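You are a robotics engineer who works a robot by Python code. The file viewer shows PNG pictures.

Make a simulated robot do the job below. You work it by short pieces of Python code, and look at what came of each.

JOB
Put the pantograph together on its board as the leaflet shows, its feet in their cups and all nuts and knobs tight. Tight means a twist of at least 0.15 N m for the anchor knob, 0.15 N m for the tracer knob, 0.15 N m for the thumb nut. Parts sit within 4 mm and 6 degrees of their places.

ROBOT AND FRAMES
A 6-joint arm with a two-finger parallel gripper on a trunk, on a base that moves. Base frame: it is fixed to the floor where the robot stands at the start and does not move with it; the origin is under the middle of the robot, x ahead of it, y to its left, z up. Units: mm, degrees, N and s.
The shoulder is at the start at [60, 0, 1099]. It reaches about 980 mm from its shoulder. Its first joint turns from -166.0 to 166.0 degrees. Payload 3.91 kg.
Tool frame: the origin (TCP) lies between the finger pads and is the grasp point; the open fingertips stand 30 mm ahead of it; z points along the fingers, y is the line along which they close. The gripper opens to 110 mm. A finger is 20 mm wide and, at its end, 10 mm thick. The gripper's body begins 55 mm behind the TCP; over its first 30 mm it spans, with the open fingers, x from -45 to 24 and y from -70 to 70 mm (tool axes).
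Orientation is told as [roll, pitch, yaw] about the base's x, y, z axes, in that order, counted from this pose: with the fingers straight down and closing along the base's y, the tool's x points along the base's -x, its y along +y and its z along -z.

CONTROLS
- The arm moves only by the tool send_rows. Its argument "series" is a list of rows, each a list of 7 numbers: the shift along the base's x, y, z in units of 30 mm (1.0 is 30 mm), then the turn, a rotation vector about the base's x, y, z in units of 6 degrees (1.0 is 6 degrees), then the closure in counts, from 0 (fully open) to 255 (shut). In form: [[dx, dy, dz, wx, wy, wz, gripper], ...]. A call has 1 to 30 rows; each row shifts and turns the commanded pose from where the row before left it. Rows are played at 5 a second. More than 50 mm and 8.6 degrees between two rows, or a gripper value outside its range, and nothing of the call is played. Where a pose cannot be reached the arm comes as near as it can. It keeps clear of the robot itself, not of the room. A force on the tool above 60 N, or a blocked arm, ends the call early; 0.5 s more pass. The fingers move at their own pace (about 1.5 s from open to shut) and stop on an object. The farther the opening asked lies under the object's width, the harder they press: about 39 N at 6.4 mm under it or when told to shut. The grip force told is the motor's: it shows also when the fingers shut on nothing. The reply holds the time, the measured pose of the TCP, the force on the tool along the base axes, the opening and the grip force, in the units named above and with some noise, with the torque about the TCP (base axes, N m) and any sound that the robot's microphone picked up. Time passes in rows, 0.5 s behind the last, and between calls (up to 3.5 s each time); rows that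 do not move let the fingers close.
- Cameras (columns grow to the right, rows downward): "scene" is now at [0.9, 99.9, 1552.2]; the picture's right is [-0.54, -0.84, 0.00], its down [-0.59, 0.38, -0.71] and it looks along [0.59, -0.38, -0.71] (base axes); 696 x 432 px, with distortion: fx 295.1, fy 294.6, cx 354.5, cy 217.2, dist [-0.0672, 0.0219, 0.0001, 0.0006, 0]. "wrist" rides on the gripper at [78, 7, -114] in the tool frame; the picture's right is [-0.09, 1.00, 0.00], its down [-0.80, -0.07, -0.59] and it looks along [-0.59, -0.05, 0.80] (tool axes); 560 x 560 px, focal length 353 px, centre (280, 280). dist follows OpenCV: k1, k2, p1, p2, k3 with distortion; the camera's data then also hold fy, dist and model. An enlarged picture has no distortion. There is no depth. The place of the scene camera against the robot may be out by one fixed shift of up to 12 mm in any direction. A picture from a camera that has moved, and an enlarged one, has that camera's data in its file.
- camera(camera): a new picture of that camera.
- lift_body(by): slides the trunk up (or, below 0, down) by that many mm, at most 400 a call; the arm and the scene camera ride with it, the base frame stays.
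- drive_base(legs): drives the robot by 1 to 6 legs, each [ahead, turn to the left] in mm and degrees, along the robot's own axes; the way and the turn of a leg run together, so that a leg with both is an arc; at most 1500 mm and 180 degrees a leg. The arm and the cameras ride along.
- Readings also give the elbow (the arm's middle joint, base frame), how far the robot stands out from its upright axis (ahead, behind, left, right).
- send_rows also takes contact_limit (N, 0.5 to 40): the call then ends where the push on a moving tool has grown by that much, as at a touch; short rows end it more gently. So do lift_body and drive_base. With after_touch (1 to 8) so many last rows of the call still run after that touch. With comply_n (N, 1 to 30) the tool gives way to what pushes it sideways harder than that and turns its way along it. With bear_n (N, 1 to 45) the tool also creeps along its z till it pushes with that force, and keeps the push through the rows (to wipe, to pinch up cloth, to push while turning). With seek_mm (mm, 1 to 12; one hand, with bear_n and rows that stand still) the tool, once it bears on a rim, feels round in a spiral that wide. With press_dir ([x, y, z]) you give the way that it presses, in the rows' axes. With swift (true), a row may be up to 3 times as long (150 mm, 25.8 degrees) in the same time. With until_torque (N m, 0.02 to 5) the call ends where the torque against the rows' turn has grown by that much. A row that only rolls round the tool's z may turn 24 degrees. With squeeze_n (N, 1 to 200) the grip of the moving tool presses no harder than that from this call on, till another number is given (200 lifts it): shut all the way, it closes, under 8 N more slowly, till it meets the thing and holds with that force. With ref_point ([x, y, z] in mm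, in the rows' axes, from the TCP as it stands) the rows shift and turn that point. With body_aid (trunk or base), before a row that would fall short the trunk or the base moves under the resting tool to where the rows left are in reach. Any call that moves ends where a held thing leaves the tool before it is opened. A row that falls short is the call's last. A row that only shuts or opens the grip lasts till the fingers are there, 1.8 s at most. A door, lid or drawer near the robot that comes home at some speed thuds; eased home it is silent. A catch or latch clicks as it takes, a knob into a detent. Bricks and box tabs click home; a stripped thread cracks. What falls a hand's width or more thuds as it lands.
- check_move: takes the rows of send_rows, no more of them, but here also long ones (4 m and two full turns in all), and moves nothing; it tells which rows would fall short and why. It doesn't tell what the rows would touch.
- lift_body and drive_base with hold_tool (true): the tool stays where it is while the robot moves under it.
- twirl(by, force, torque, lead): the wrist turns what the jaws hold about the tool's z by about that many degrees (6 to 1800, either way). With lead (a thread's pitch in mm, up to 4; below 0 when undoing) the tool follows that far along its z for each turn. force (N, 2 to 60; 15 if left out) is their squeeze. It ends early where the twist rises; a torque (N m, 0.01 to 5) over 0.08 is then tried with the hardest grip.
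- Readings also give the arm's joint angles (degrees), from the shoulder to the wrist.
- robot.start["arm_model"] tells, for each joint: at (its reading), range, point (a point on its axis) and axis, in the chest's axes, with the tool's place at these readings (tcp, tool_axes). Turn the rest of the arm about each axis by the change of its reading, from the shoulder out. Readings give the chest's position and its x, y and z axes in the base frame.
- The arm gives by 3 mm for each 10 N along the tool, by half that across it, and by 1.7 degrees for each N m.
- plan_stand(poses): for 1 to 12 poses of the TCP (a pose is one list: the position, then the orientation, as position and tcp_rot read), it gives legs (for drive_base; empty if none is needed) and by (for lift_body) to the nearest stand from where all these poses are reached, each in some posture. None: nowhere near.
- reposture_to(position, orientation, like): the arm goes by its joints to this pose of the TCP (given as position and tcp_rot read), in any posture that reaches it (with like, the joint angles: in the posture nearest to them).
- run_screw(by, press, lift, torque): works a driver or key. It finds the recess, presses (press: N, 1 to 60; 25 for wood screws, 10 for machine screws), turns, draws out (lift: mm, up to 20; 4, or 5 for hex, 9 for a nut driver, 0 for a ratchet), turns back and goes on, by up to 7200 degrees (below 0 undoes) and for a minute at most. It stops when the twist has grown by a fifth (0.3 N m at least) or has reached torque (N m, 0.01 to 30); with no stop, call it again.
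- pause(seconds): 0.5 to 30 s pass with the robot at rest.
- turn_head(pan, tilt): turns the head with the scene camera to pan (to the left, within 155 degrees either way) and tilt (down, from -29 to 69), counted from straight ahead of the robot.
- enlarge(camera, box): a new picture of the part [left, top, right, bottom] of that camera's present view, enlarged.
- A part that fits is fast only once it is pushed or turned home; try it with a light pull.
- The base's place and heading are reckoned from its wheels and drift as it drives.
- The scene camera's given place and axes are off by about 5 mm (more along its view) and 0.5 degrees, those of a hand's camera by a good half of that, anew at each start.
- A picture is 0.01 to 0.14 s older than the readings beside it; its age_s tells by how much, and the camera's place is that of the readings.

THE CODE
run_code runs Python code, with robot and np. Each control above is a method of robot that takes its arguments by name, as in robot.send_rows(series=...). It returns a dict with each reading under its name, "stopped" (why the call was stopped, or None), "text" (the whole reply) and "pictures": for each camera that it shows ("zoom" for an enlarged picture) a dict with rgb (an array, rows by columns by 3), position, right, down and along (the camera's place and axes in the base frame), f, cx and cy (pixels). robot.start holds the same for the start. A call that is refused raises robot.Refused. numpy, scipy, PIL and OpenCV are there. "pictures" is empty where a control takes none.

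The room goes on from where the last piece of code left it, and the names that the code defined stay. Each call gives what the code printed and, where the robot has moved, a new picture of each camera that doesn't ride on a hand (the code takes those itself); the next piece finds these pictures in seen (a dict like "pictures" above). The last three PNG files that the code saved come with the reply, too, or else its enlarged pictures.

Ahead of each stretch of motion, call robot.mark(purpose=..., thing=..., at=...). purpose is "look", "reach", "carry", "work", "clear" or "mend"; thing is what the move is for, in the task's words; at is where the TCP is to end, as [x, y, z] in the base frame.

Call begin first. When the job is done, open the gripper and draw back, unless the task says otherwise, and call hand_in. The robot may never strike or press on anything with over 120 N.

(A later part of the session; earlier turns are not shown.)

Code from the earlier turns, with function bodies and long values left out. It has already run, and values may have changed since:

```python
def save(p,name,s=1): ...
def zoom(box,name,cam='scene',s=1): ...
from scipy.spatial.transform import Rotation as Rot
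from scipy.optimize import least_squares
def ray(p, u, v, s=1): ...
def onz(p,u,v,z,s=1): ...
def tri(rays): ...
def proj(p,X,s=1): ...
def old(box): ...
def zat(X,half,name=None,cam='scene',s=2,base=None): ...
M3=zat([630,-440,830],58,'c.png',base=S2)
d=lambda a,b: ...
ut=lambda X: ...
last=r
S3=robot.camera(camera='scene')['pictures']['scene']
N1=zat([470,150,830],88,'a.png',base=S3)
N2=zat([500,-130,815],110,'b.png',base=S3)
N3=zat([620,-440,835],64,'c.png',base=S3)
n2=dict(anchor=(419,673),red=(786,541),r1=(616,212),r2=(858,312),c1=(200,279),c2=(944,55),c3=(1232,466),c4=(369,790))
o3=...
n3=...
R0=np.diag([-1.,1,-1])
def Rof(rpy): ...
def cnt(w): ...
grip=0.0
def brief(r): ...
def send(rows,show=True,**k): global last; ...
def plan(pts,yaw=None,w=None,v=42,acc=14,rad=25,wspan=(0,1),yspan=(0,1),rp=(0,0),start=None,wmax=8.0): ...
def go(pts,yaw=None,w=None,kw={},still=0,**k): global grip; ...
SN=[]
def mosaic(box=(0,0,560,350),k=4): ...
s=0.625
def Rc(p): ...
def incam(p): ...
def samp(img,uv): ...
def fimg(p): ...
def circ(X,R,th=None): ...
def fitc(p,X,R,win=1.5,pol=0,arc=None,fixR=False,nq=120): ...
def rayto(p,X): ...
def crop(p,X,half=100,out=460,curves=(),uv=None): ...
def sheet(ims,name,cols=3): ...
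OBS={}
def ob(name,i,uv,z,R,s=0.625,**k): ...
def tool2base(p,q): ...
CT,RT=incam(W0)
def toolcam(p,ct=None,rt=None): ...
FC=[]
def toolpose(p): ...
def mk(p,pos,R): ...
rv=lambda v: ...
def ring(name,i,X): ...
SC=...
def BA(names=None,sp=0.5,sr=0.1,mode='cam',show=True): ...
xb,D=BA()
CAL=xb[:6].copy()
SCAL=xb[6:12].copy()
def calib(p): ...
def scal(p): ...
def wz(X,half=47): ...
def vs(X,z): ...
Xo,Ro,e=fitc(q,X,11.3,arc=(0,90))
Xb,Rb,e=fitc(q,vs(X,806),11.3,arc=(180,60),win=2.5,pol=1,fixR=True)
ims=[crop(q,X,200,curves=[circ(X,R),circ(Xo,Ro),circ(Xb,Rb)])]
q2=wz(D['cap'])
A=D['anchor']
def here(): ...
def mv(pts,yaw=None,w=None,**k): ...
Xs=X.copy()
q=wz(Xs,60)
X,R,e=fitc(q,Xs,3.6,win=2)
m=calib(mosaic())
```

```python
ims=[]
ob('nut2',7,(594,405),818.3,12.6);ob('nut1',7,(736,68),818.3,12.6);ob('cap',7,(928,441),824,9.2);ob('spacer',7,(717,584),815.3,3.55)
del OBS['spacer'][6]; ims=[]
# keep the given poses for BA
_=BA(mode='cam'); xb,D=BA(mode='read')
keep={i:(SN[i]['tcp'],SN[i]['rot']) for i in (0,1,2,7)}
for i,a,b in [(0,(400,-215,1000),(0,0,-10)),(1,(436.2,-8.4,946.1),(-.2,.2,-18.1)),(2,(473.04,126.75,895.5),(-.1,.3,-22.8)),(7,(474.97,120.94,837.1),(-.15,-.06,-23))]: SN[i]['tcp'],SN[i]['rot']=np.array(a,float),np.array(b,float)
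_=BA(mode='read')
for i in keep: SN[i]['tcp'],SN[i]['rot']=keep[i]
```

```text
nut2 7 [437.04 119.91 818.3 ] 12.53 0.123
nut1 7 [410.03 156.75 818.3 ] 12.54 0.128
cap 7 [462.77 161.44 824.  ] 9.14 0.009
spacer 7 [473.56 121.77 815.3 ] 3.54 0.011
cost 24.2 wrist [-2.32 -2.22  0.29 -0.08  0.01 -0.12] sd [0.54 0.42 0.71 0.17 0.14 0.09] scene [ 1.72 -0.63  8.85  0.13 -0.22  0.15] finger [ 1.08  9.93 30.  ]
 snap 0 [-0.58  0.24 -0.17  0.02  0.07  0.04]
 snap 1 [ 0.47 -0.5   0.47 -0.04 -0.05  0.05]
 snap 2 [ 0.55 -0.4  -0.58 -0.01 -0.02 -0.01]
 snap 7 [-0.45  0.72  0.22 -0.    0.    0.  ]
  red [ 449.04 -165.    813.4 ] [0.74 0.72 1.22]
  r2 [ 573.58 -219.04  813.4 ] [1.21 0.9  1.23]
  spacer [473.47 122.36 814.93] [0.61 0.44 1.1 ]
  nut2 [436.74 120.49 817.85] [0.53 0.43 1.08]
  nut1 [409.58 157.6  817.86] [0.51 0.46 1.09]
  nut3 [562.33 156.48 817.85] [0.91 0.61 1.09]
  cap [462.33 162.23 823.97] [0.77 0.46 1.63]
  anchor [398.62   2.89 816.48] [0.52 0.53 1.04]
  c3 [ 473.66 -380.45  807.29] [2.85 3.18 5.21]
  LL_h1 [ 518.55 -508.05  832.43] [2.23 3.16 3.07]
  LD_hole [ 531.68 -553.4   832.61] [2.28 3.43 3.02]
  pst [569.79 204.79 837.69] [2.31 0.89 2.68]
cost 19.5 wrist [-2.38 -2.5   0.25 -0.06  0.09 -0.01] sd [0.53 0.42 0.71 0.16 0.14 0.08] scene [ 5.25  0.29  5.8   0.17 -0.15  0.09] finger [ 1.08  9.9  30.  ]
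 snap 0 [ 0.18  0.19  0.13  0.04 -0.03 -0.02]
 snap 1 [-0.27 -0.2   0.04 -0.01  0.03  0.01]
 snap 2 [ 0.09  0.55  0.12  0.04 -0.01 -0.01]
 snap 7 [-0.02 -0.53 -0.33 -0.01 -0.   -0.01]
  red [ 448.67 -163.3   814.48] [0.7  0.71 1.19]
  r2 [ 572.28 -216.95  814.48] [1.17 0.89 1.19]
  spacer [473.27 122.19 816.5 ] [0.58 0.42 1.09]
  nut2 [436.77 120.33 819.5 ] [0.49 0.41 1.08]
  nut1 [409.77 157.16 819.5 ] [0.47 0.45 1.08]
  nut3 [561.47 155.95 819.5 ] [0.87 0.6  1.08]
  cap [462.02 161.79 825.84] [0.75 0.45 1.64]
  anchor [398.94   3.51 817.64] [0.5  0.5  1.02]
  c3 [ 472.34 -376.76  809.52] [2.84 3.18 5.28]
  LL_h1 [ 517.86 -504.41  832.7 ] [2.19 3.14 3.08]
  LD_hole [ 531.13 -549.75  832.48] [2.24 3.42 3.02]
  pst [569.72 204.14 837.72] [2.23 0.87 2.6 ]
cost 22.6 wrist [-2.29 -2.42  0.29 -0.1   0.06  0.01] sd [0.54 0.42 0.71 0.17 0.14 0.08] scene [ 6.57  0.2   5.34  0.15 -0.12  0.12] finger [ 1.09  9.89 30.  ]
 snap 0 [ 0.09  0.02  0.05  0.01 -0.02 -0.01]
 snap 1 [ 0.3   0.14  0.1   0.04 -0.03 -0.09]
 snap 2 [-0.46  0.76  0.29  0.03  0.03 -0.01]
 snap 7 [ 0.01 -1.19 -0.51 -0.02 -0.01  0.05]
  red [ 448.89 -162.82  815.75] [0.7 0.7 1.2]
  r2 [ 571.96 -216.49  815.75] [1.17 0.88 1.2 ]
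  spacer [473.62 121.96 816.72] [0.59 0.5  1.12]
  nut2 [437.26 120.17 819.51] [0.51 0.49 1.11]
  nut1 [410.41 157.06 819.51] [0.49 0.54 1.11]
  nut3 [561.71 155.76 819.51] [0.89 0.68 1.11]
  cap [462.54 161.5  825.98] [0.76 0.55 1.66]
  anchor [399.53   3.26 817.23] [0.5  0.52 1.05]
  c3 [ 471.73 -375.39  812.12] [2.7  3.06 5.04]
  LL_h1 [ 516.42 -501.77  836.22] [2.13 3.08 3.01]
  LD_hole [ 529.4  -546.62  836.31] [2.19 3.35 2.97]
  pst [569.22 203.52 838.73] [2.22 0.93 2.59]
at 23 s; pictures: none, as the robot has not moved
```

```python
CAL=xb[:6].copy(); SCAL=xb[6:12].copy()
def calib(p):
    if 'given' not in p: p['given']={k:np.array(p[k]) for k in ('position','right','down','along')}
    if 'tcp' not in p: p['tcp']=np.array(last['position'],float); p['rot']=np.array(last['tcp_rot'],float); p['w']=last['width']
    P=p['tcp']; R=Rof(p['rot']).as_matrix()@R0; p['P']=P; p['R']=R
    p['position']=P+R@(CT+CAL[:3]); p['right'],p['down'],p['along']=(R@RT@rv(CAL[3:])).T
    return p
for p in SN: calib(p)
intool=lambda p,X:p['R'].T@(X-p['P'])
def mv(pts,yaw=None,w=None,**k):
    r=go(pts,yaw,w,**k); print('  err',np.array(r['position'])-np.array(pts[-1])); return r
def close(n,d=(0,0,0),dyaw=0):
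    global grip
    rows=[[*(np.array(d)/30),0,0,dyaw/6,grip]] if (np.any(d) or dyaw) else []
    grip=255.; return send(rows+[[0]*6+[255]],squeeze_n=n)
pos=lambda:np.array(last['position'],float)
close(20,np.array([473.3,122.7,839.3])-pos())
assert 18<last['width']<24
A=D['anchor']
robot.mark(purpose='carry',thing='spacer',at=[A[0],A[1],850])
mv([vs(pos(),892),vs(A,892),vs(A,884)],yaw=-23,v=30,acc=10)
q=wz(vs(A,850),60); save(q,'a.png',2)
```

```text
pos [475.3, 122.9, 840.0] rot [0.0, -0.1, -22.9] F [0.1, -0.1, 0.9] M [-0.02, 0.0, -0.03] w 20.6 gf 18.9 t 24.2 stop None
   > joints allow a turn about the tool's z of: [110.0, -230.0]
pos [396.6, 2.5, 883.3] rot [0.0, -0.1, -22.9] F [0.2, 0.0, -0.2] M [0.01, 0.01, -0.01] w 20.3 gf 18.0 t 26.5 stop None
   > joints allow a turn about the tool's z of: [110.0, -230.0]
  err [-2.34 -1.01 -0.7 ]
at 26 s; pictures: scene, a.png
```

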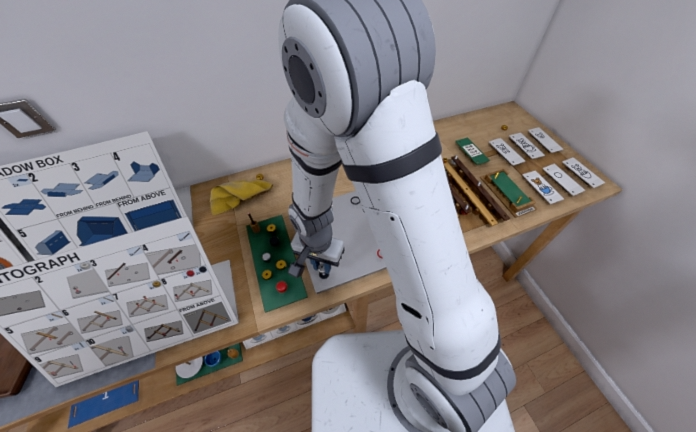

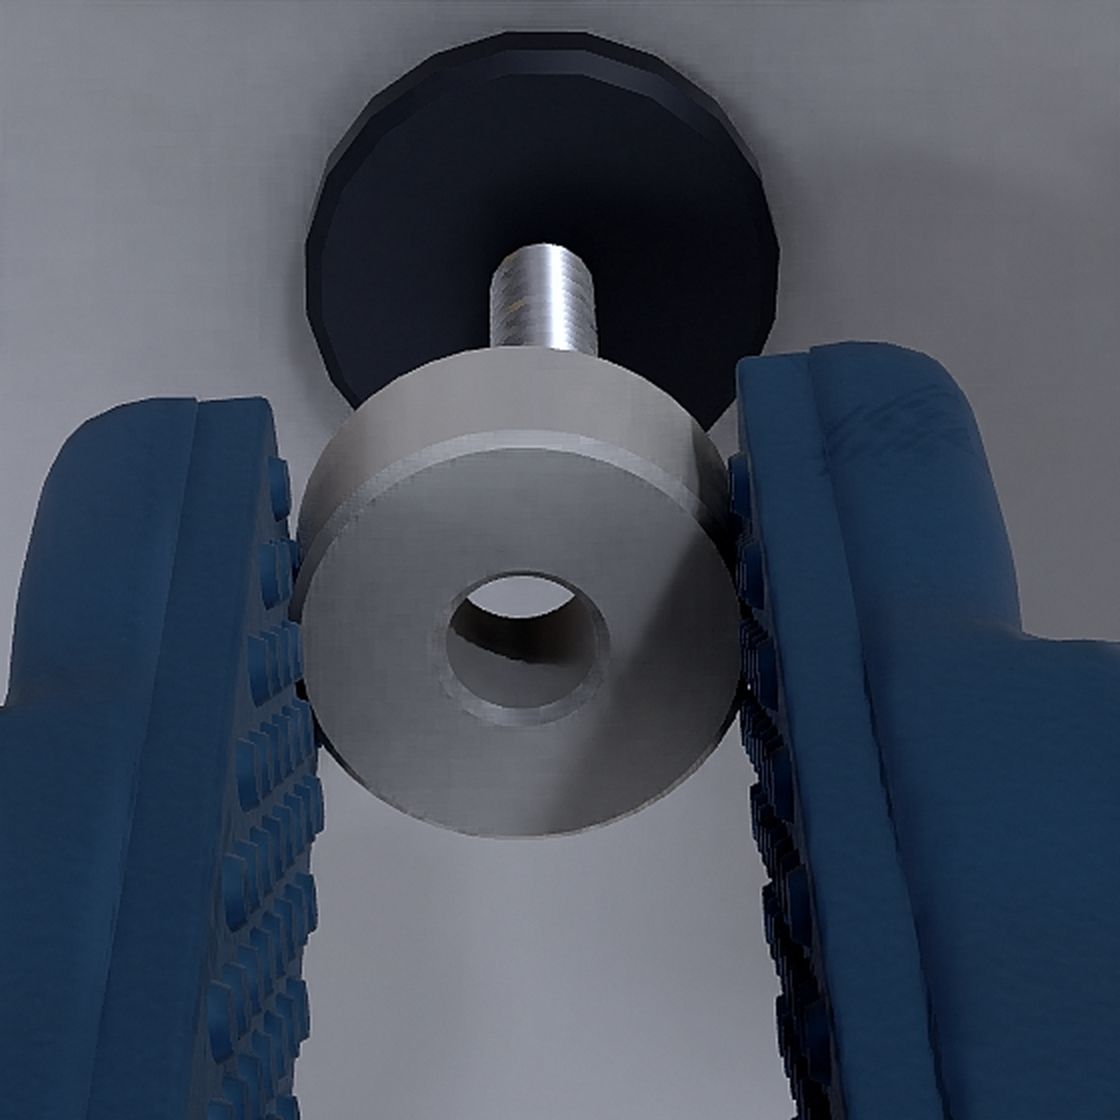

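```python
zt=q['P'][2]-23.3
Xh,R,e=fitc(q,onz(q,521,642,zt,2),3.55,win=0.5); print('hole',Xh,R,e,intool(q,Xh))
Xo,Ro,e=fitc(q,Xh,11.1,arc=[(0,60),(180,40)],win=0.4); print('outer',Xo,Ro,e)
print('ref radius',fitc(SN[3],vs(D['spacer'],816.4),11.1,arc=(0,90))[1],fitc(SN[3],vs(D['spacer'],816.4),3.55)[1])
Xa,Ra,e=fitc(q,onz(q,541,290,817.7,2),13,win=0.6,arc=(180,120)); print('anchor',Xa,Ra,e,intool(q,Xa))
Xb,Rb,e=fitc(q,Xa,3,arc=(180,80),pol=1,win=1); print('stud',Xb,Rb,e)
print(fitc(SN[2],A,13,win=0.6),fitc(SN[1],A,13.8))
sheet([crop(q,Xh,140,out=680,curves=[circ(Xh,R),circ(Xo,Ro)]),crop(q,Xa,140,out=680,curves=[circ(Xa,Ra),circ(Xb,Rb)])],'a.png',2)
```

```text
hole [397.31   2.24 860.  ] 3.59 0.016 [-0.72  0.03 23.3 ]
outer [397.27   2.22 860.  ] 11.06 0.034
ref radius 11.01 3.54
anchor [398.58   3.3  817.7 ] 12.76 0.036 [-1.4  1.5 65.6]
stud [398.74   3.23 817.7 ] 3.0 0.015
(array([398.87,   2.87, 817.64]), 12.92, 0.045) (array([399.3 ,   3.87, 817.64]), 13.8, 0.047)
at 26 s; pictures: a.png
```

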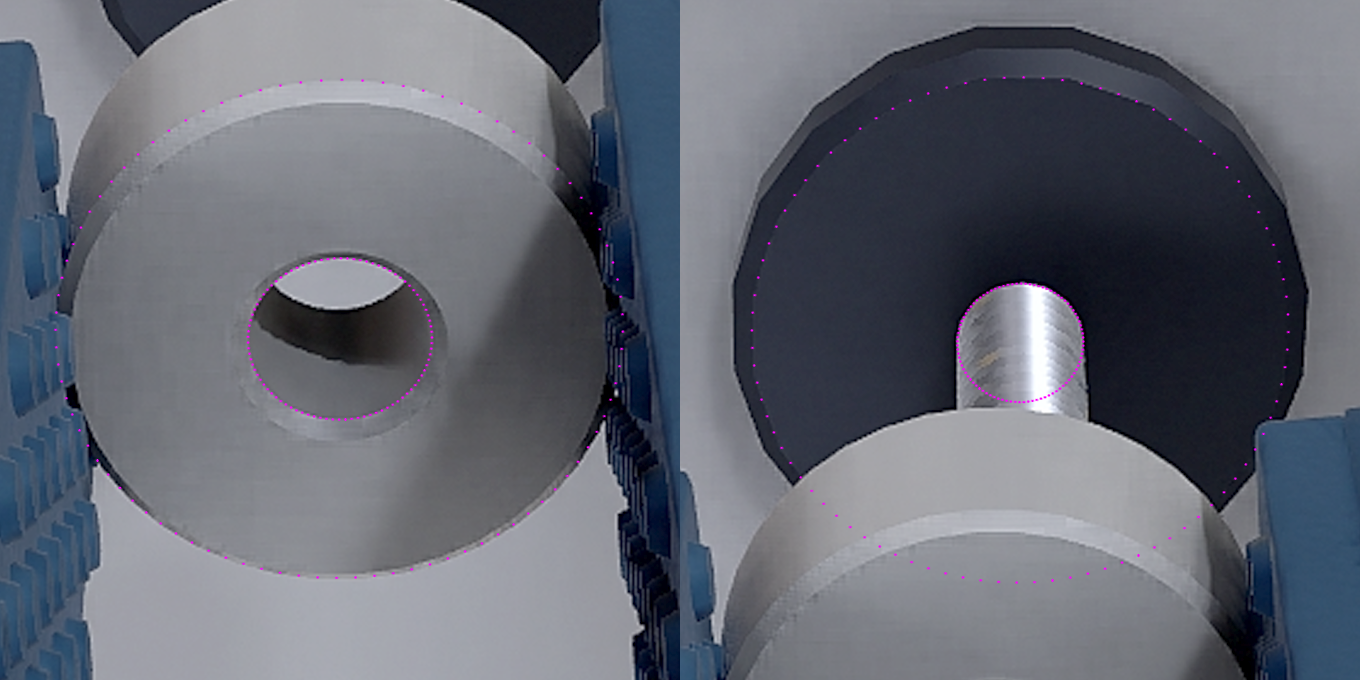

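```python
def rel(ds,**k):
    p=pos(); return mv([p+np.array(d,float) for d in ds],**k)
def down(dxy,dz,first=4,step=5,dyaw=0,drp=(0,0),limit=4,**k):
    rows=[[dxy[0]/30,dxy[1]/30,-first/30,drp[0]/6,drp[1]/6,dyaw/6,grip]]
    rem=dz-first
    while rem>1e-6:
        st=min(rem,step if rem>step+3 else 2); rows.append([0,0,-st/30,0,0,0,grip]); rem-=st
    return send(rows,contact_limit=limit,**k)
down((1.8,0.85),34.5)
q=wz(pos()-[0,0,30],60); save(q,'a.png',1.5)
```

```text
pos [398.3, 3.4, 873.8] rot [0.0, -0.1, -22.9] F [1.0, -1.0, 0.6] M [-0.02, 0.01, -0.02] w 20.3 gf 18.3 t 27.8 stop stopped in row 4: the force on the tool changed by as much as was asked; the commanded pose now lies on the row's line, as far along as the tool got
   > joints allow a turn about the tool's z of: [110.0, -230.0]
   > stopped in row 4: the force on the tool changed by as much as was asked; the commanded pose now lies on the row's line, as far along as the tool got
at 28 s; pictures: scene, a.png
```

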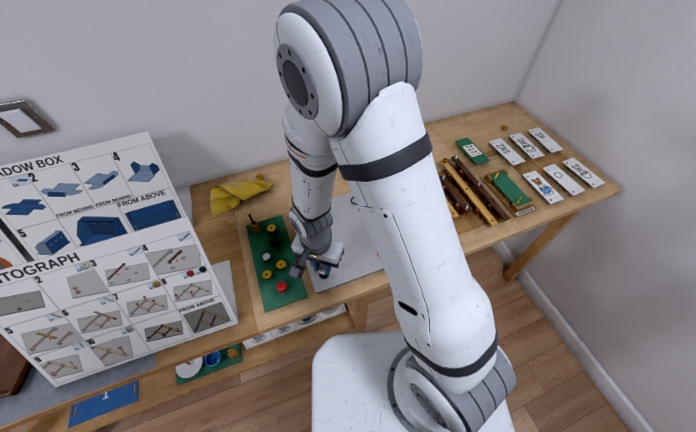

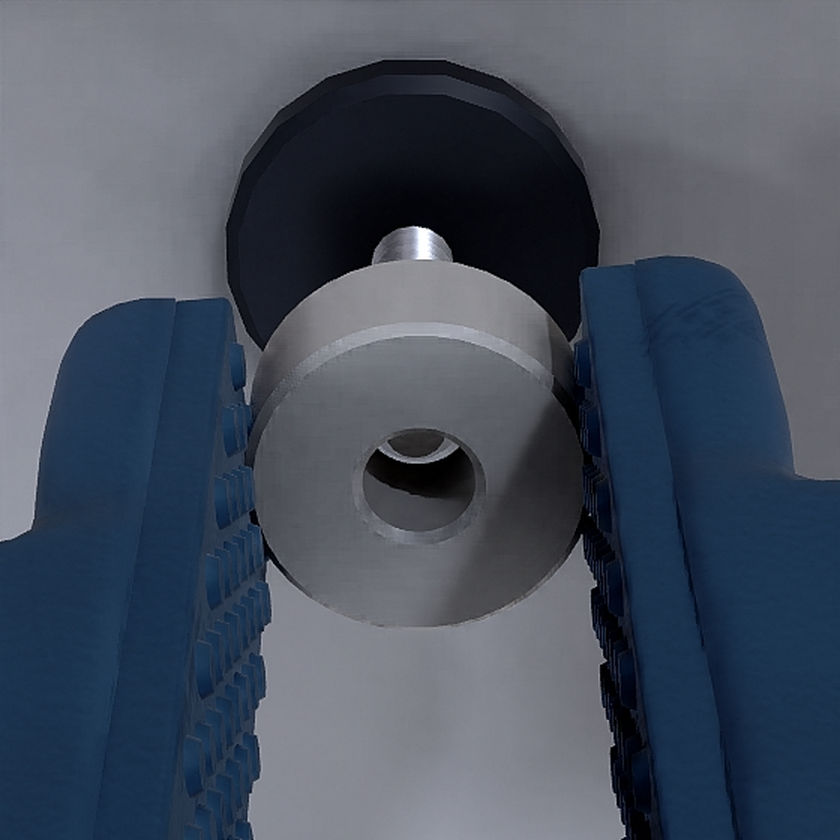

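```python
q=wz(pos()-[0,0,35],47)
zt=q['P'][2]-22.6
Xh,R,e=fitc(q,tool2base(q,[-0.3,0,22.6]),3.55,win=0.4); print('hole',Xh,R,e,intool(q,Xh))
Xl,Rl,e=fitc(q,vs(Xh,zt-9),3.55,win=0.5,arc=(0,35),fixR=True,pol=1); print('hole bottom',Xl,tri([rayto(q,Xl),(Xh,np.array([0,0,1.]))]))
Xo,Ro,e=fitc(q,vs(Xh,zt-9),11.0,win=0.8,arc=(180,45),fixR=True,pol=1); print('outer bottom',Xo,tri([rayto(q,Xo),(Xh,np.array([0,0,1.]))]))
Xt,Rt,e=fitc(q,vs(Xh,zt-9)+[0.7,-0.3,0],2.1,win=0.5,arc=(0,50),pol=-1); print('tip',Xt,Rt,e)
Xa,Ra,e=fitc(q,Xa,12.8,win=0.6,arc=(180,100)); print('anchor',Xa,Ra,e,intool(q,Xa))
Xb,Rb,e=fitc(q,Xa,3,arc=(180,70),pol=1,win=1); print('stud',Xb,Rb,e)
sheet([crop(q,Xh,70,out=680,curves=[circ(Xl,Rl),circ(Xt,Rt)]),crop(q,Xa,170,out=680,curves=[circ(Xa,Ra),circ(Xb,Rb)])],'a.png',2)
```

```text
hole [398.66   3.32 851.2 ] 3.58 0.019 [-0.32  0.06 22.6 ]
hole bottom [398.77   3.24 842.2 ] (array([398.65,   3.31, 842.47]), [0.01, 0.01])
outer bottom [398.66   3.32 842.2 ] (array([398.66,   3.32, 842.21]), [0.0, 0.0])
tip [399.65   2.61 842.2 ] 2.0 0.01
anchor [398.94   2.94 817.7 ] 12.86 0.034 [-0.67 -0.17 56.1 ]
stud [399.12   2.86 817.7 ] 3.04 0.014
at 28 s; pictures: a.png
```

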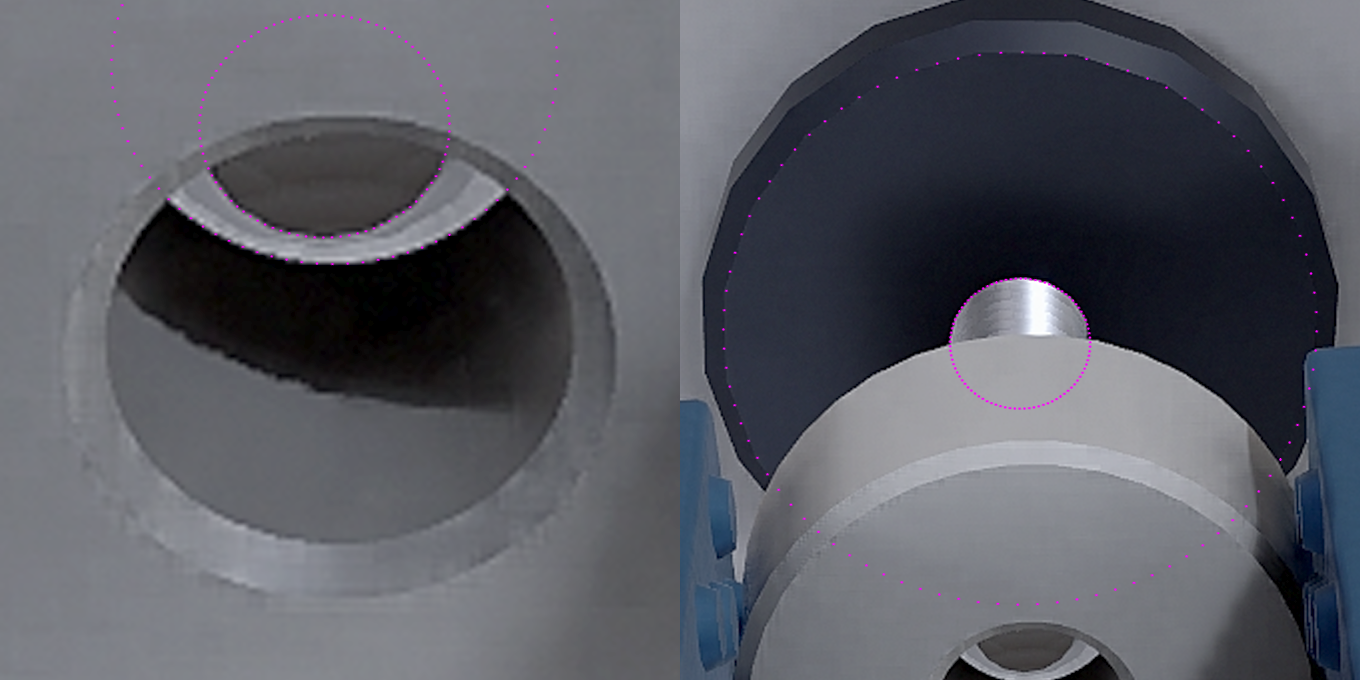

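```python
down((0.7,-0.55),25.5,first=0.2,limit=5)
q=wz(pos()-[0,0,20],60); save(q,'a.png',1.5)
```

```text
pos [399.9, 2.4, 848.2] rot [0.0, -0.1, -22.9] F [0.3, 1.0, 2.9] M [0.03, -0.01, -0.02] w 20.3 gf 18.0 t 29.7 stop None
   > joints allow a turn about the tool's z of: [110.0, -230.0]
at 30 s; pictures: scene, a.png
```

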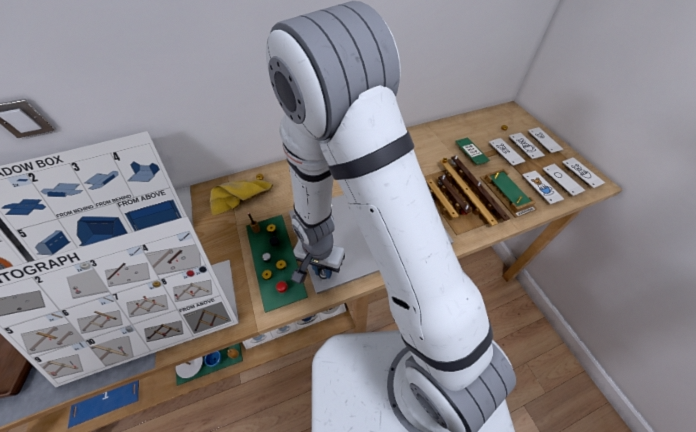

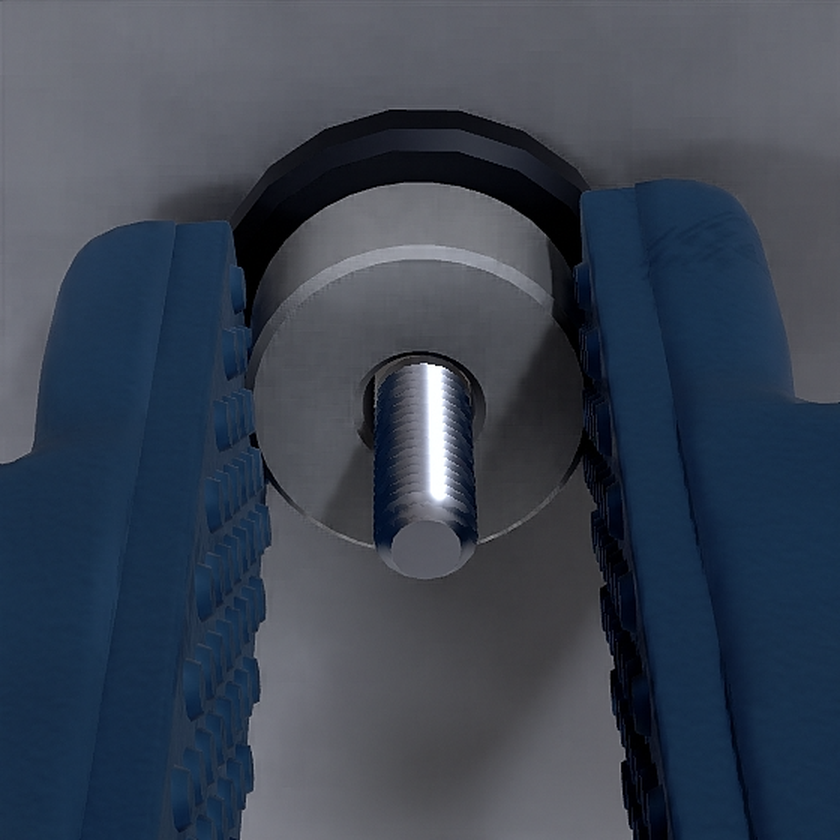

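```python
Xh,R,e=fitc(q,tool2base(q,[-0.3,0,22.6]),11,win=0.4,arc=[(180,50),(50,20),(-50,20)]); print('spacer',Xh,R,e,intool(q,Xh))
Xt,Rt,e=fitc(q,onz(q,426,548,841,1.5),2.0,win=0.4); print('tip',Xt,Rt,e,intool(q,Xt))
Xa,Ra,e=fitc(q,vs(Xh,816),12.85,win=0.6,arc=(180,45),fixR=True); print('anchor',Xa,Ra,e,intool(q,Xa))
N3c=scal(N3); N2c=scal(N2); N1c=scal(N1)
for z in (833,837):
    B={k:onz(N3c,*n3[k],z,2) for k in n3}; print(z,B, np.linalg.norm(B['SL_a']-B['SL_b']))
C={k:onz(N2c,*SC[k][1],814.5,2) for k in ('red','r1','r2')}; C['anchor']=onz(N1c,1137,616,817,2); print(C)
ang=lambda a,b:(round(float(np.linalg.norm((b-a)[:2])),2),round(float(np.degrees(np.arctan2(*(b-a)[1::-1]))),2))
print(ang(C['anchor'],C['r1']),ang(C['red'],C['r2']),ang(C['r1'],C['r2']),ang(C['anchor'],C['red']),ang(B['LD_hole'],B['LD_end']))
for nm,a,b,ref in [('LD near',(1012,522),(995,572),'LD_hole'),('LD far',(621,238),(685,209),'LD_hole'),('LL near',(908,588),(862,620),'LL_h1'),('LL far',(517,293),(560,252),'LL_h1'),('SD near',(694,572),(645,565),'SD_red'),('SD far',(500,420),(499,378),'SD_red'),('SL near',(580,638),(507,613),'SL_a'),('SL far',(386,481),(366,420),'SL_a')]:
    X0=tri([ray(M3,*a,2),ray(N3,*b,2)])[0]; Xr=tri([ray(M3,*o3[ref],2),ray(N3,*n3[ref],2)])[0]
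    X=onz(N3c,*b,834,2); print(nm,ut(X-B[ref]),ut(X0-Xr))
q=zat([570,-520,830],58,'a.png',base=S3)
```

```text
spacer [400.24   2.4  825.6 ] 10.98 0.031 [-0.27  0.13 22.6 ]
tip [401.17   2.18 841.  ] 2.06 0.029 [-1.25  0.29  7.2 ]
anchor [400.34   2.53 816.  ] 12.85 0.043 [-0.3   0.29 32.2 ]
833 {'LD_hole': array([ 530.87, -549.46,  833.  ]), 'LD_mid': array([ 660.79, -511.5 ,  833.  ]), 'LD_end': array([ 791.02, -473.49,  833.  ]), 'LL_h1': array([ 517.61, -504.25,  833.  ]), 'LL_h2': array([ 647.41, -465.69,  833.  ]), 'SD_red': array([ 569.15, -439.8 ,  833.  ]), 'SD_w': array([ 698.95, -401.76,  833.  ]), 'SL_a': array([ 555.63, -394.27,  833.  ]), 'SL_b': array([ 685.42, -355.52,  833.  ])} 135.4573905806609
837 {'LD_hole': array([ 528.17, -546.65,  837.  ]), 'LD_mid': array([ 657.36, -508.9 ,  837.  ]), 'LD_end': array([ 786.86, -471.1 ,  837.  ]), 'LL_h1': array([ 514.99, -501.69,  837.  ]), 'LL_h2': array([ 644.06, -463.35,  837.  ]), 'SD_red': array([ 566.23, -437.61,  837.  ]), 'SD_w': array([ 695.3 , -399.78,  837.  ]), 'SL_a': array([ 552.78, -392.33,  837.  ]), 'SL_b': array([ 681.85, -353.8 ,  837.  ])} 134.69575324767618
{'red': array([ 448.85, -163.02,  814.5 ]), 'r1': array([ 646.73, -104.4 ,  814.5 ]), 'r2': array([ 572.43, -217.03,  814.5 ]), 'anchor': array([399.08,   3.43, 817.  ])}
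(270.11, -23.53) (134.87, -23.61) (134.93, -123.41) (173.73, -73.35) (269.5, 16.28)
LD near (53, -16, -3) (59, -9, -12)
LD far (212, -14, -3) (225, -5, -15)
LL near (53, -15, -3) (58, -9, -11)
LL far (210, -14, -3) (223, -6, -14)
SD near (26, -15, -3) (29, -12, -8)
SD far (104, -14, -3) (111, -10, -10)
SL near (25, -14, -3) (29, -12, -8)
SL far (105, -14, -3) (113, -8, -12)
at 30 s; pictures: a.png
```

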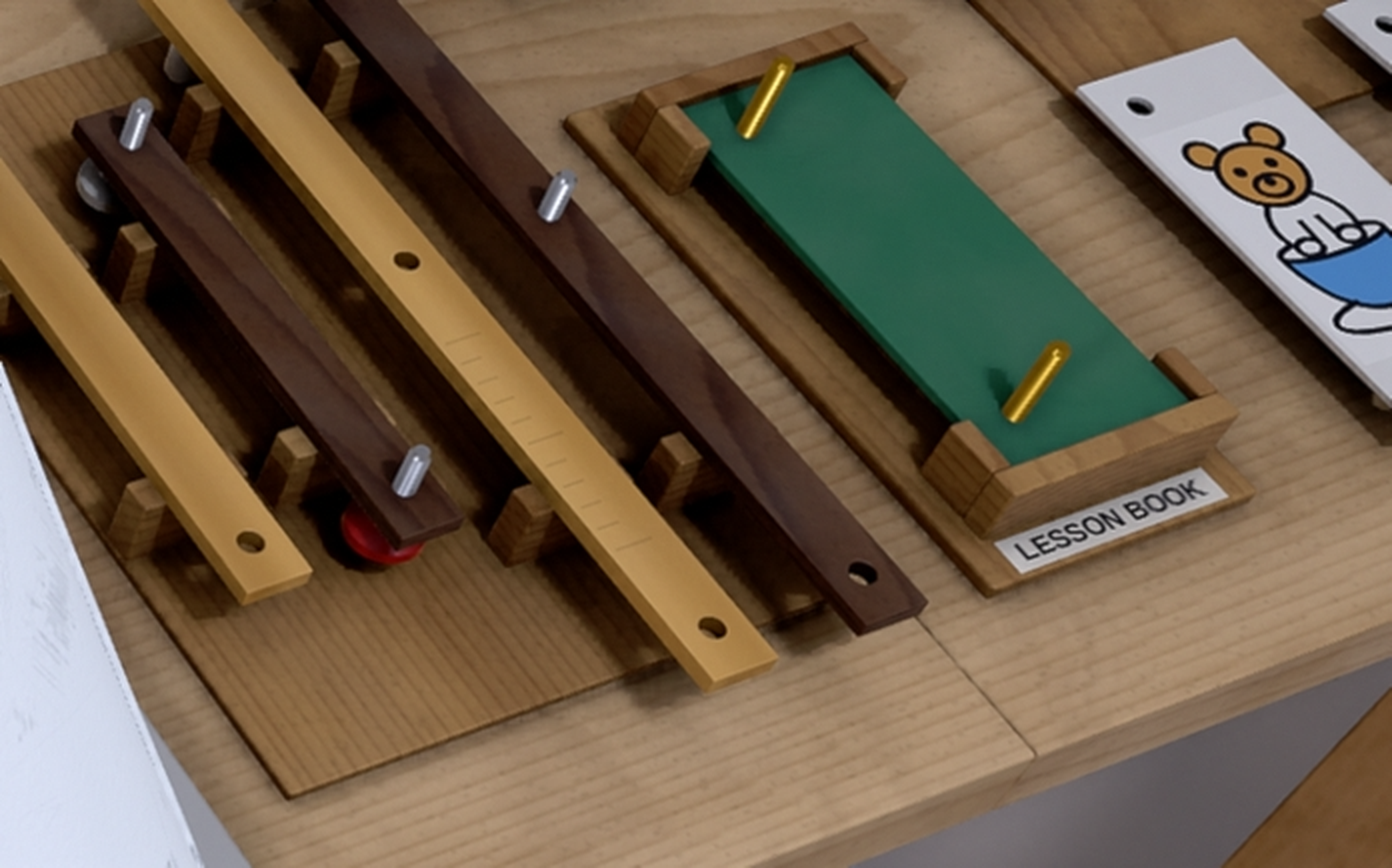

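```python
def opn(w):
    global grip
    grip=cnt(w); return [[0]*6+[grip]]
def leave(w,pts,yaw,w2=None,**k):
    global grip
    rows=opn(w)+plan(pts,yaw,w2,**k); grip=rows[-1][6]
    for i in range(0,len(rows),30):
        r=send(rows[i:i+30])
        if r['stopped']: break
    print('  err',pos()-np.array(pts[-1])); return r
uvec=lambda a:np.array([np.cos(np.radians(a)),np.sin(np.radians(a)),0])
B={k:onz(N3c,*n3[k],835.5,2) for k in n3}
Gp=B['LD_hole']+75*uvec(16.4)
robot.mark(purpose='clear',thing='spacer',at=list(vs(pos(),900)))
send(opn(34))
robot.mark(purpose='reach',thing='long dark bar',at=list(vs(Gp,856)))
mv([vs(pos(),915),vs(Gp,925),vs(Gp,895)],yaw=16.4,rad=35,yspan=(0.08,0.95))
m=calib(mosaic()); save(m,'a.png',0.625)
```

```text
pos [399.9, 2.3, 847.9] rot [0.0, -0.1, -22.9] F [0.2, 0.2, -0.6] M [0.01, -0.03, -0.02] w 34.3 gf 0.1 t 30.3 stop None
   > mean force: [-0.21, 0.41, 0.72]
   > joints allow a turn about the tool's z of: [110.0, -230.0]
pos [599.5, -525.4, 893.6] rot [-0.1, 0.0, 16.2] F [-0.6, 0.3, -1.1] M [0.01, 0.02, 0.0] w 34.3 gf 0.1 t 34.2 stop None
   > joints allow a turn about the tool's z of: [220.0, -120.0]
  err [-1.63  1.13 -1.4 ]
snap 12 tile (560, 560, 3) 1413.1 1120.0 pos spread [0. 0. 0.]
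at 34 s; pictures: scene, a.png
```

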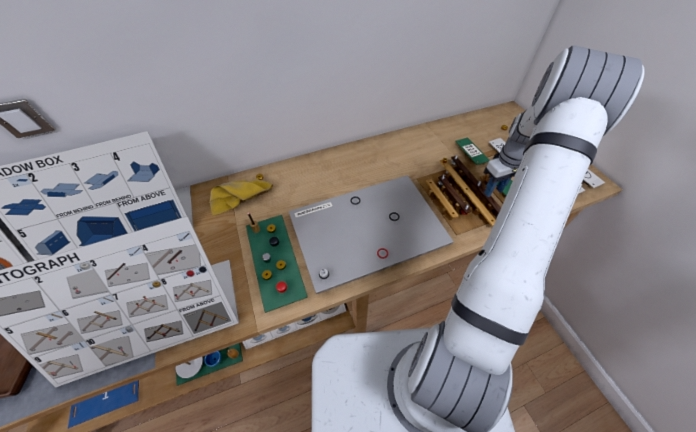

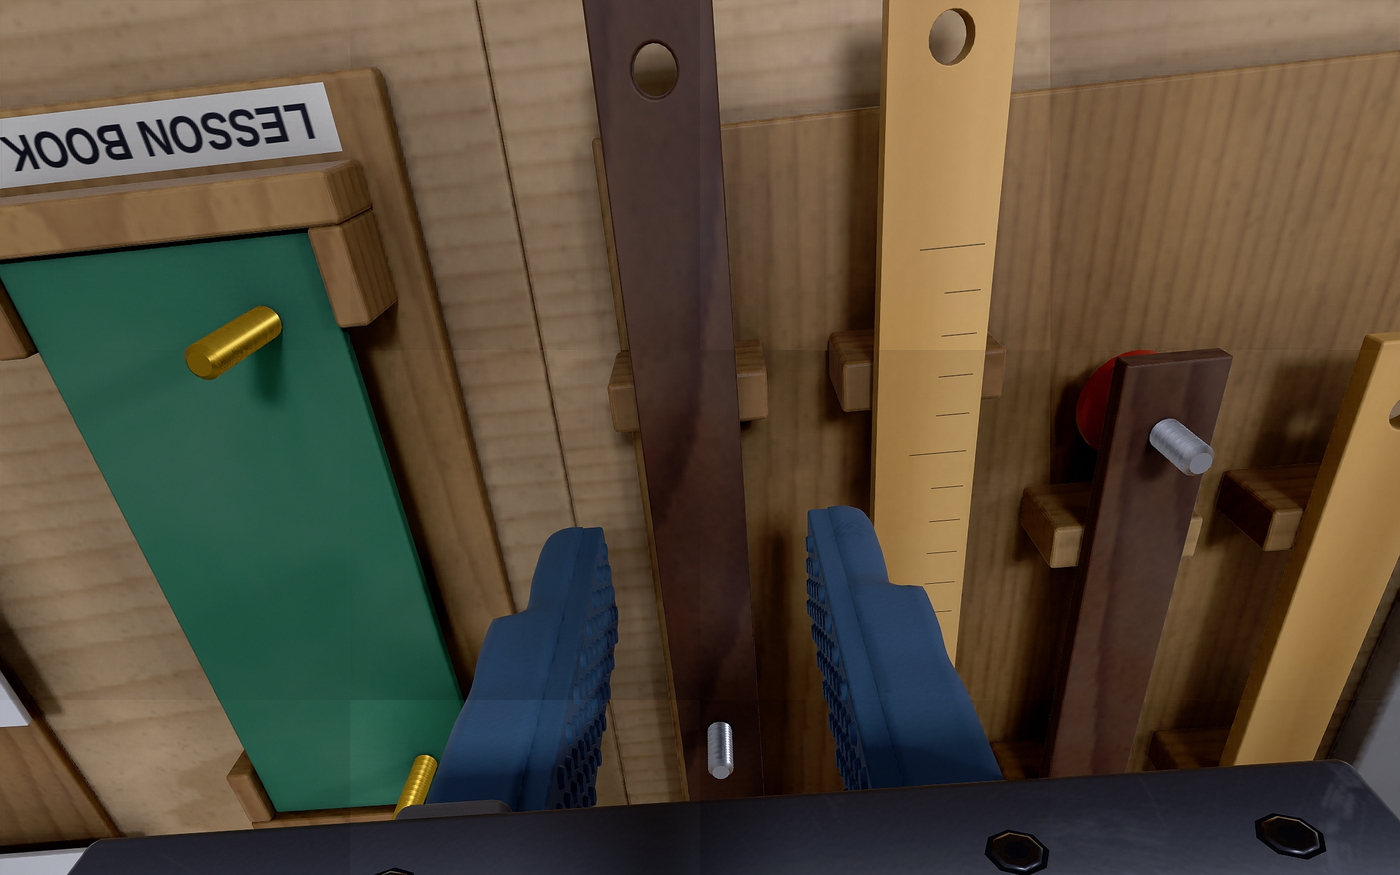

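```python
def fitl(p,A,Bb,win=1.5,pol=0,n=80):
    """level edge from A to B; returns the fitted end points. pol>0: brighter on the left of A->B"""
    img=fimg(p); A=np.array(A,float); Bb=np.array(Bb,float); H,W=img.shape[:2]
    for wn in (win,max(win*0.4,0.4)):
        d=(Bb-A)/np.linalg.norm(Bb-A); nn=np.array([-d[1],d[0],0]); ts=np.linspace(0,1,n); rr=np.linspace(-wn,wn,41)
        uv=proj(p,A+ts[:,None,None]*(Bb-A)+rr[None,:,None]*nn); dI=np.gradient(samp(img,uv),axis=1)
        g=np.linalg.norm(dI,axis=2) if pol==0 else np.maximum(pol*dI.sum(2),0)
        j=g.argmax(1); ok=(j>0)&(j<40)&(uv[:,20,0]>3)&(uv[:,20,0]<W-3)&(uv[:,20,1]>3)&(uv[:,20,1]<H-3)
        gm=g.max(1,keepdims=True); wt=np.maximum(g-0.6*gm,0)*(np.abs(rr[None]-rr[j][:,None])<0.4); rj=(wt*rr).sum(1)/(wt.sum(1)+1e-9)
        sol=least_squares(lambda c:(c[0]*(1-ts)+c[1]*ts-rj)[ok],[np.median(rj[ok])]*2,loss='cauchy',f_scale=0.15*max(1,wn))
        A=A+sol.x[0]*nn; Bb=Bb+sol.x[1]*nn
    return A,Bb,round(float(np.median(np.abs(sol.fun))),3)
seg=lambda A,Bb,n=30:np.linspace(A,Bb,n)
z=835.5
H,RH,e=fitc(m,onz(m,654,70,z,s),3.5,win=0.8,pol=1); print(H,RH,e)
Sm,Rs,e=fitc(m,onz(m,720,733,z,s),3.0,win=1.2,pol=1,arc=(180,80),fixR=True); print(Sm,Rs,e,ang(H,Sm))
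Tp,Rt,e=fitc(m,onz(m,721,772,z+17,s),2.0,win=0.6); print('tip',Tp,Rt,e,tri([rayto(m,Tp),(Sm,np.array([0,0,1.]))]))
H2,RH2,e=fitc(m,onz(m,952,36,z,s),3.5,win=0.8,pol=-1); print('LL',H2,RH2,e,B['LL_h1'])
S2_,R2,e=fitc(m,onz(m,1168,434,z,s),3.0,win=1.0,pol=1,arc=(180,80),fixR=True); print('SD red',S2_,e,B['SD_red'])
T2,R2,e=fitc(m,onz(m,1201,462,z+17,s),2.0,win=0.6); print('tip',R2,e,tri([rayto(m,T2),(S2_,np.array([0,0,1.]))]))
a=ang(H,Sm)[1]; Ls=[]
for sg in (1,-1):
    l=fitl(m,H+sg*10*uvec(a+90),Sm+sg*10*uvec(a+90)); Ls.append(l); print(ang(l[0],l[1]),(l[0]-H)@uvec(a+90),(l[1]-H)@uvec(a+90),l[2])
print('support',[(onz(m,*uv,831,s)-H)@uvec(a) for uv in [(755,420),(755,362),(622,431)]])
print(intool(m,H),intool(m,Sm),B['LD_hole'])
def ringfit(p,X,Rr=16.1):
    X,R,e=fitc(p,X,Rr+0.3,win=2.5,pol=-1,arc=[(0,35),(180,35),(90,20),(270,20)])
    Xa,Ra,_=fitc(p,X,R+0.5,win=2.0,pol=-1,arc=[(0,20),(180,20)]); Xb,Rb,_=fitc(p,X,Rr,win=1.5,pol=-1,arc=[(90,20),(270,20)])
    d=(X-p['position'])*[1,1,0]; d/=np.linalg.norm(d); return Xb+d*((Xa-Xb)@d),Ra,Rb
ims=[]; C2={}
for k in ('r1','r2','red'):
    p=scal(zat(C[k],58,base=S3)); X,Ra,Rb=ringfit(p,vs(C[k],814.5)); C2[k]=X; Xi=fitc(p,X,11.5,pol=1,arc=[(90,20),(270,20)]); print(k,X,Ra,Rb,Xi,p['position']); ims.append(crop(p,X,55,curves=[circ(X,Rb)[::3]]))
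p=scal(zat(C['anchor'],58,base=S3)); X,Ra,Rb=ringfit(p,vs(C['anchor'],814.5),13.8); C2['anchor']=X; print(X,Ra,Rb); ims.append(crop(p,X,55,curves=[circ(X,Rb)[::3]]))
print(ang(C2['anchor'],C2['r1']),ang(C2['red'],C2['r2']),ang(C2['r1'],C2['r2']),ang(C2['anchor'],C2['red']))
p=scal(zat([520,-135,812],110,base=S3)); cs={k:onz(N2c,*n2[k],812.5,2) for k in ('c1','c2','c3','c4')}; print(cs)
print([ang(cs[a_],cs[b_]) for a_,b_ in [('c1','c2'),('c4','c3'),('c4','c1'),('c3','c2')]])
ims.append(crop(m,H,80,curves=[circ(H,RH)])); ims.append(crop(m,S2_,150,curves=[circ(S2_,3),circ(vs(S2_,820),11)]))
sheet(ims,'a.png')
```

```text
[ 529.25 -548.52  835.5 ] 3.52 0.027
[ 658.09 -510.47  835.5 ] 3.0 0.02 (134.34, 16.46)
tip [ 656.88 -510.75  852.5 ] 1.99 0.021 (array([ 658.09, -510.47,  851.08]), [0.0, 0.0])
LL [ 515.94 -503.83  835.5 ] 3.59 0.017 [ 515.97 -502.65  835.5 ]
SD red [ 567.15 -439.75  835.5 ] 0.016 [ 567.32 -438.43  835.5 ]
tip 1.98 0.013 (array([ 567.15, -439.76,  851.04]), [0.0, 0.0])
(134.34, 16.54) 9.76321969600746 9.947418451905047 0.057
(134.34, 16.5) -9.909800172779898 -9.804420421308338 0.028
support [np.float64(58.71979231397739), np.float64(47.405430431772835), np.float64(58.550743907879664)]
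[73.91 -2.51 58.1 ] [-60.42  -1.91  58.1 ] [ 529.18 -547.71  835.5 ]
r1 [ 646.68 -104.45  814.5 ] 16.86 16.01 (array([ 646.66, -104.44,  814.5 ]), 11.55, 0.06) [  50.45  -49.41 1544.4 ]
r2 [ 572.45 -217.1   814.5 ] 16.78 16.05 (array([ 572.39, -217.11,  814.5 ]), 11.55, 0.08) [  50.45  -49.41 1544.4 ]
red [ 448.53 -162.88  814.5 ] 16.59 16.07 (array([ 448.66, -162.92,  814.5 ]), 11.59, 0.043) [  50.45  -49.41 1544.4 ]
[398.6    3.46 814.5 ] 13.91 13.83
(270.54, -23.51) (135.26, -23.63) (134.91, -123.39) (173.67, -73.29)
{'c1': array([625.22, 106.74, 812.5 ]), 'c2': array([ 743.26, -294.31,  812.5 ]), 'c3': array([ 470.64, -375.45,  812.5 ]), 'c4': array([349.98,  26.05, 812.5 ])}
[(418.06, -73.6), (419.23, -73.27), (286.82, 16.34), (284.44, 16.57)]
at 34 s; pictures: a.png
```

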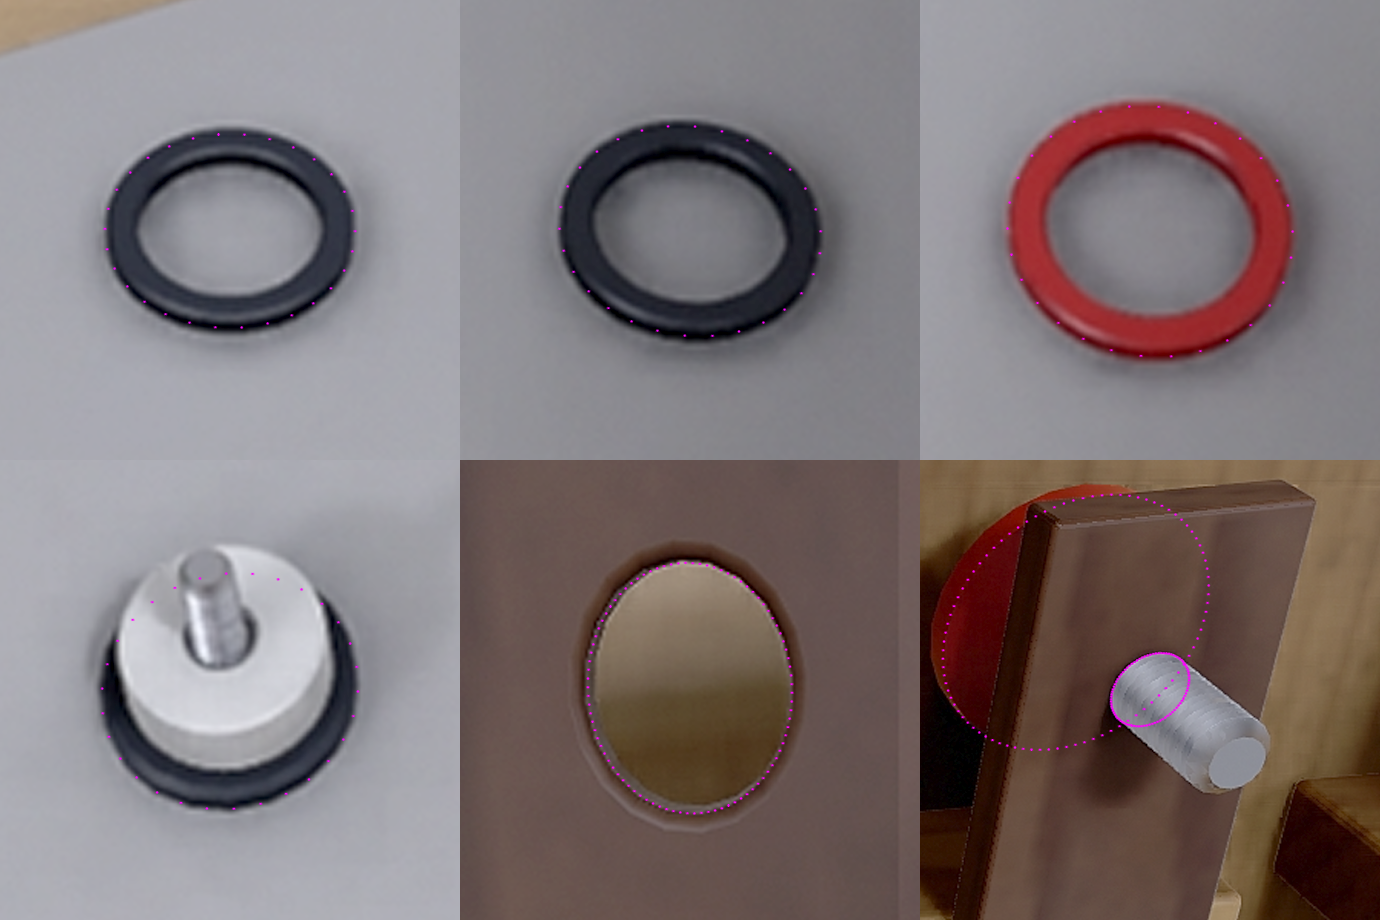

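```python
Gp=H+74*uvec(16.5)
mv([vs(Gp,878),vs(Gp,855.8)],yaw=16.5,v=16,acc=8)
close(39)
assert 16<last['width']<22
ANC=np.array([399.4,3.1,816.5])
Tg=ANC+74*uvec(-23.5)
robot.mark(purpose='carry',thing='long dark bar',at=list(vs(Tg,852)))
mv([vs(pos(),915),vs(Tg,910),vs(Tg,876)],yaw=-23.5,rad=25,yspan=(0.1,0.92),v=36,acc=9)
m=calib(mosaic()); save(m,'a.png',0.625)
p=zat([520,-50,830],90,'b.png',base=S3)
```

```text
pos [600.7, -528.6, 858.6] rot [-0.4, 0.0, 16.2] F [0.8, 0.1, 0.5] M [0.0, 0.02, -0.02] w 34.3 gf 0.1 t 35.3 stop None
   > joints allow a turn about the tool's z of: [220.0, -120.0]
  err [ 0.5  -1.09  2.8 ]
pos [600.5, -528.4, 858.2] rot [-0.4, 0.0, 16.2] F [-0.1, 0.2, 0.9] M [-0.01, -0.07, -0.02] w 18.6 gf 38.9 t 36.1 stop None
   > mean force: [-0.07, -0.17, 0.15]
   > joints allow a turn about the tool's z of: [220.0, -120.0]
pos [469.4, -27.0, 875.9] rot [0.2, 0.1, -23.3] F [-1.0, -0.4, -0.8] M [0.0, 0.02, 0.03] w 18.6 gf 38.6 t 40.7 stop None
   > joints allow a turn about the tool's z of: [120.0, -220.0]
  err [ 2.14 -0.59 -0.1 ]
snap 13 tile (560, 560, 3) 1413.1 1120.0 pos spread [0. 0. 0.]
at 41 s; pictures: scene, a.png, b.png
```

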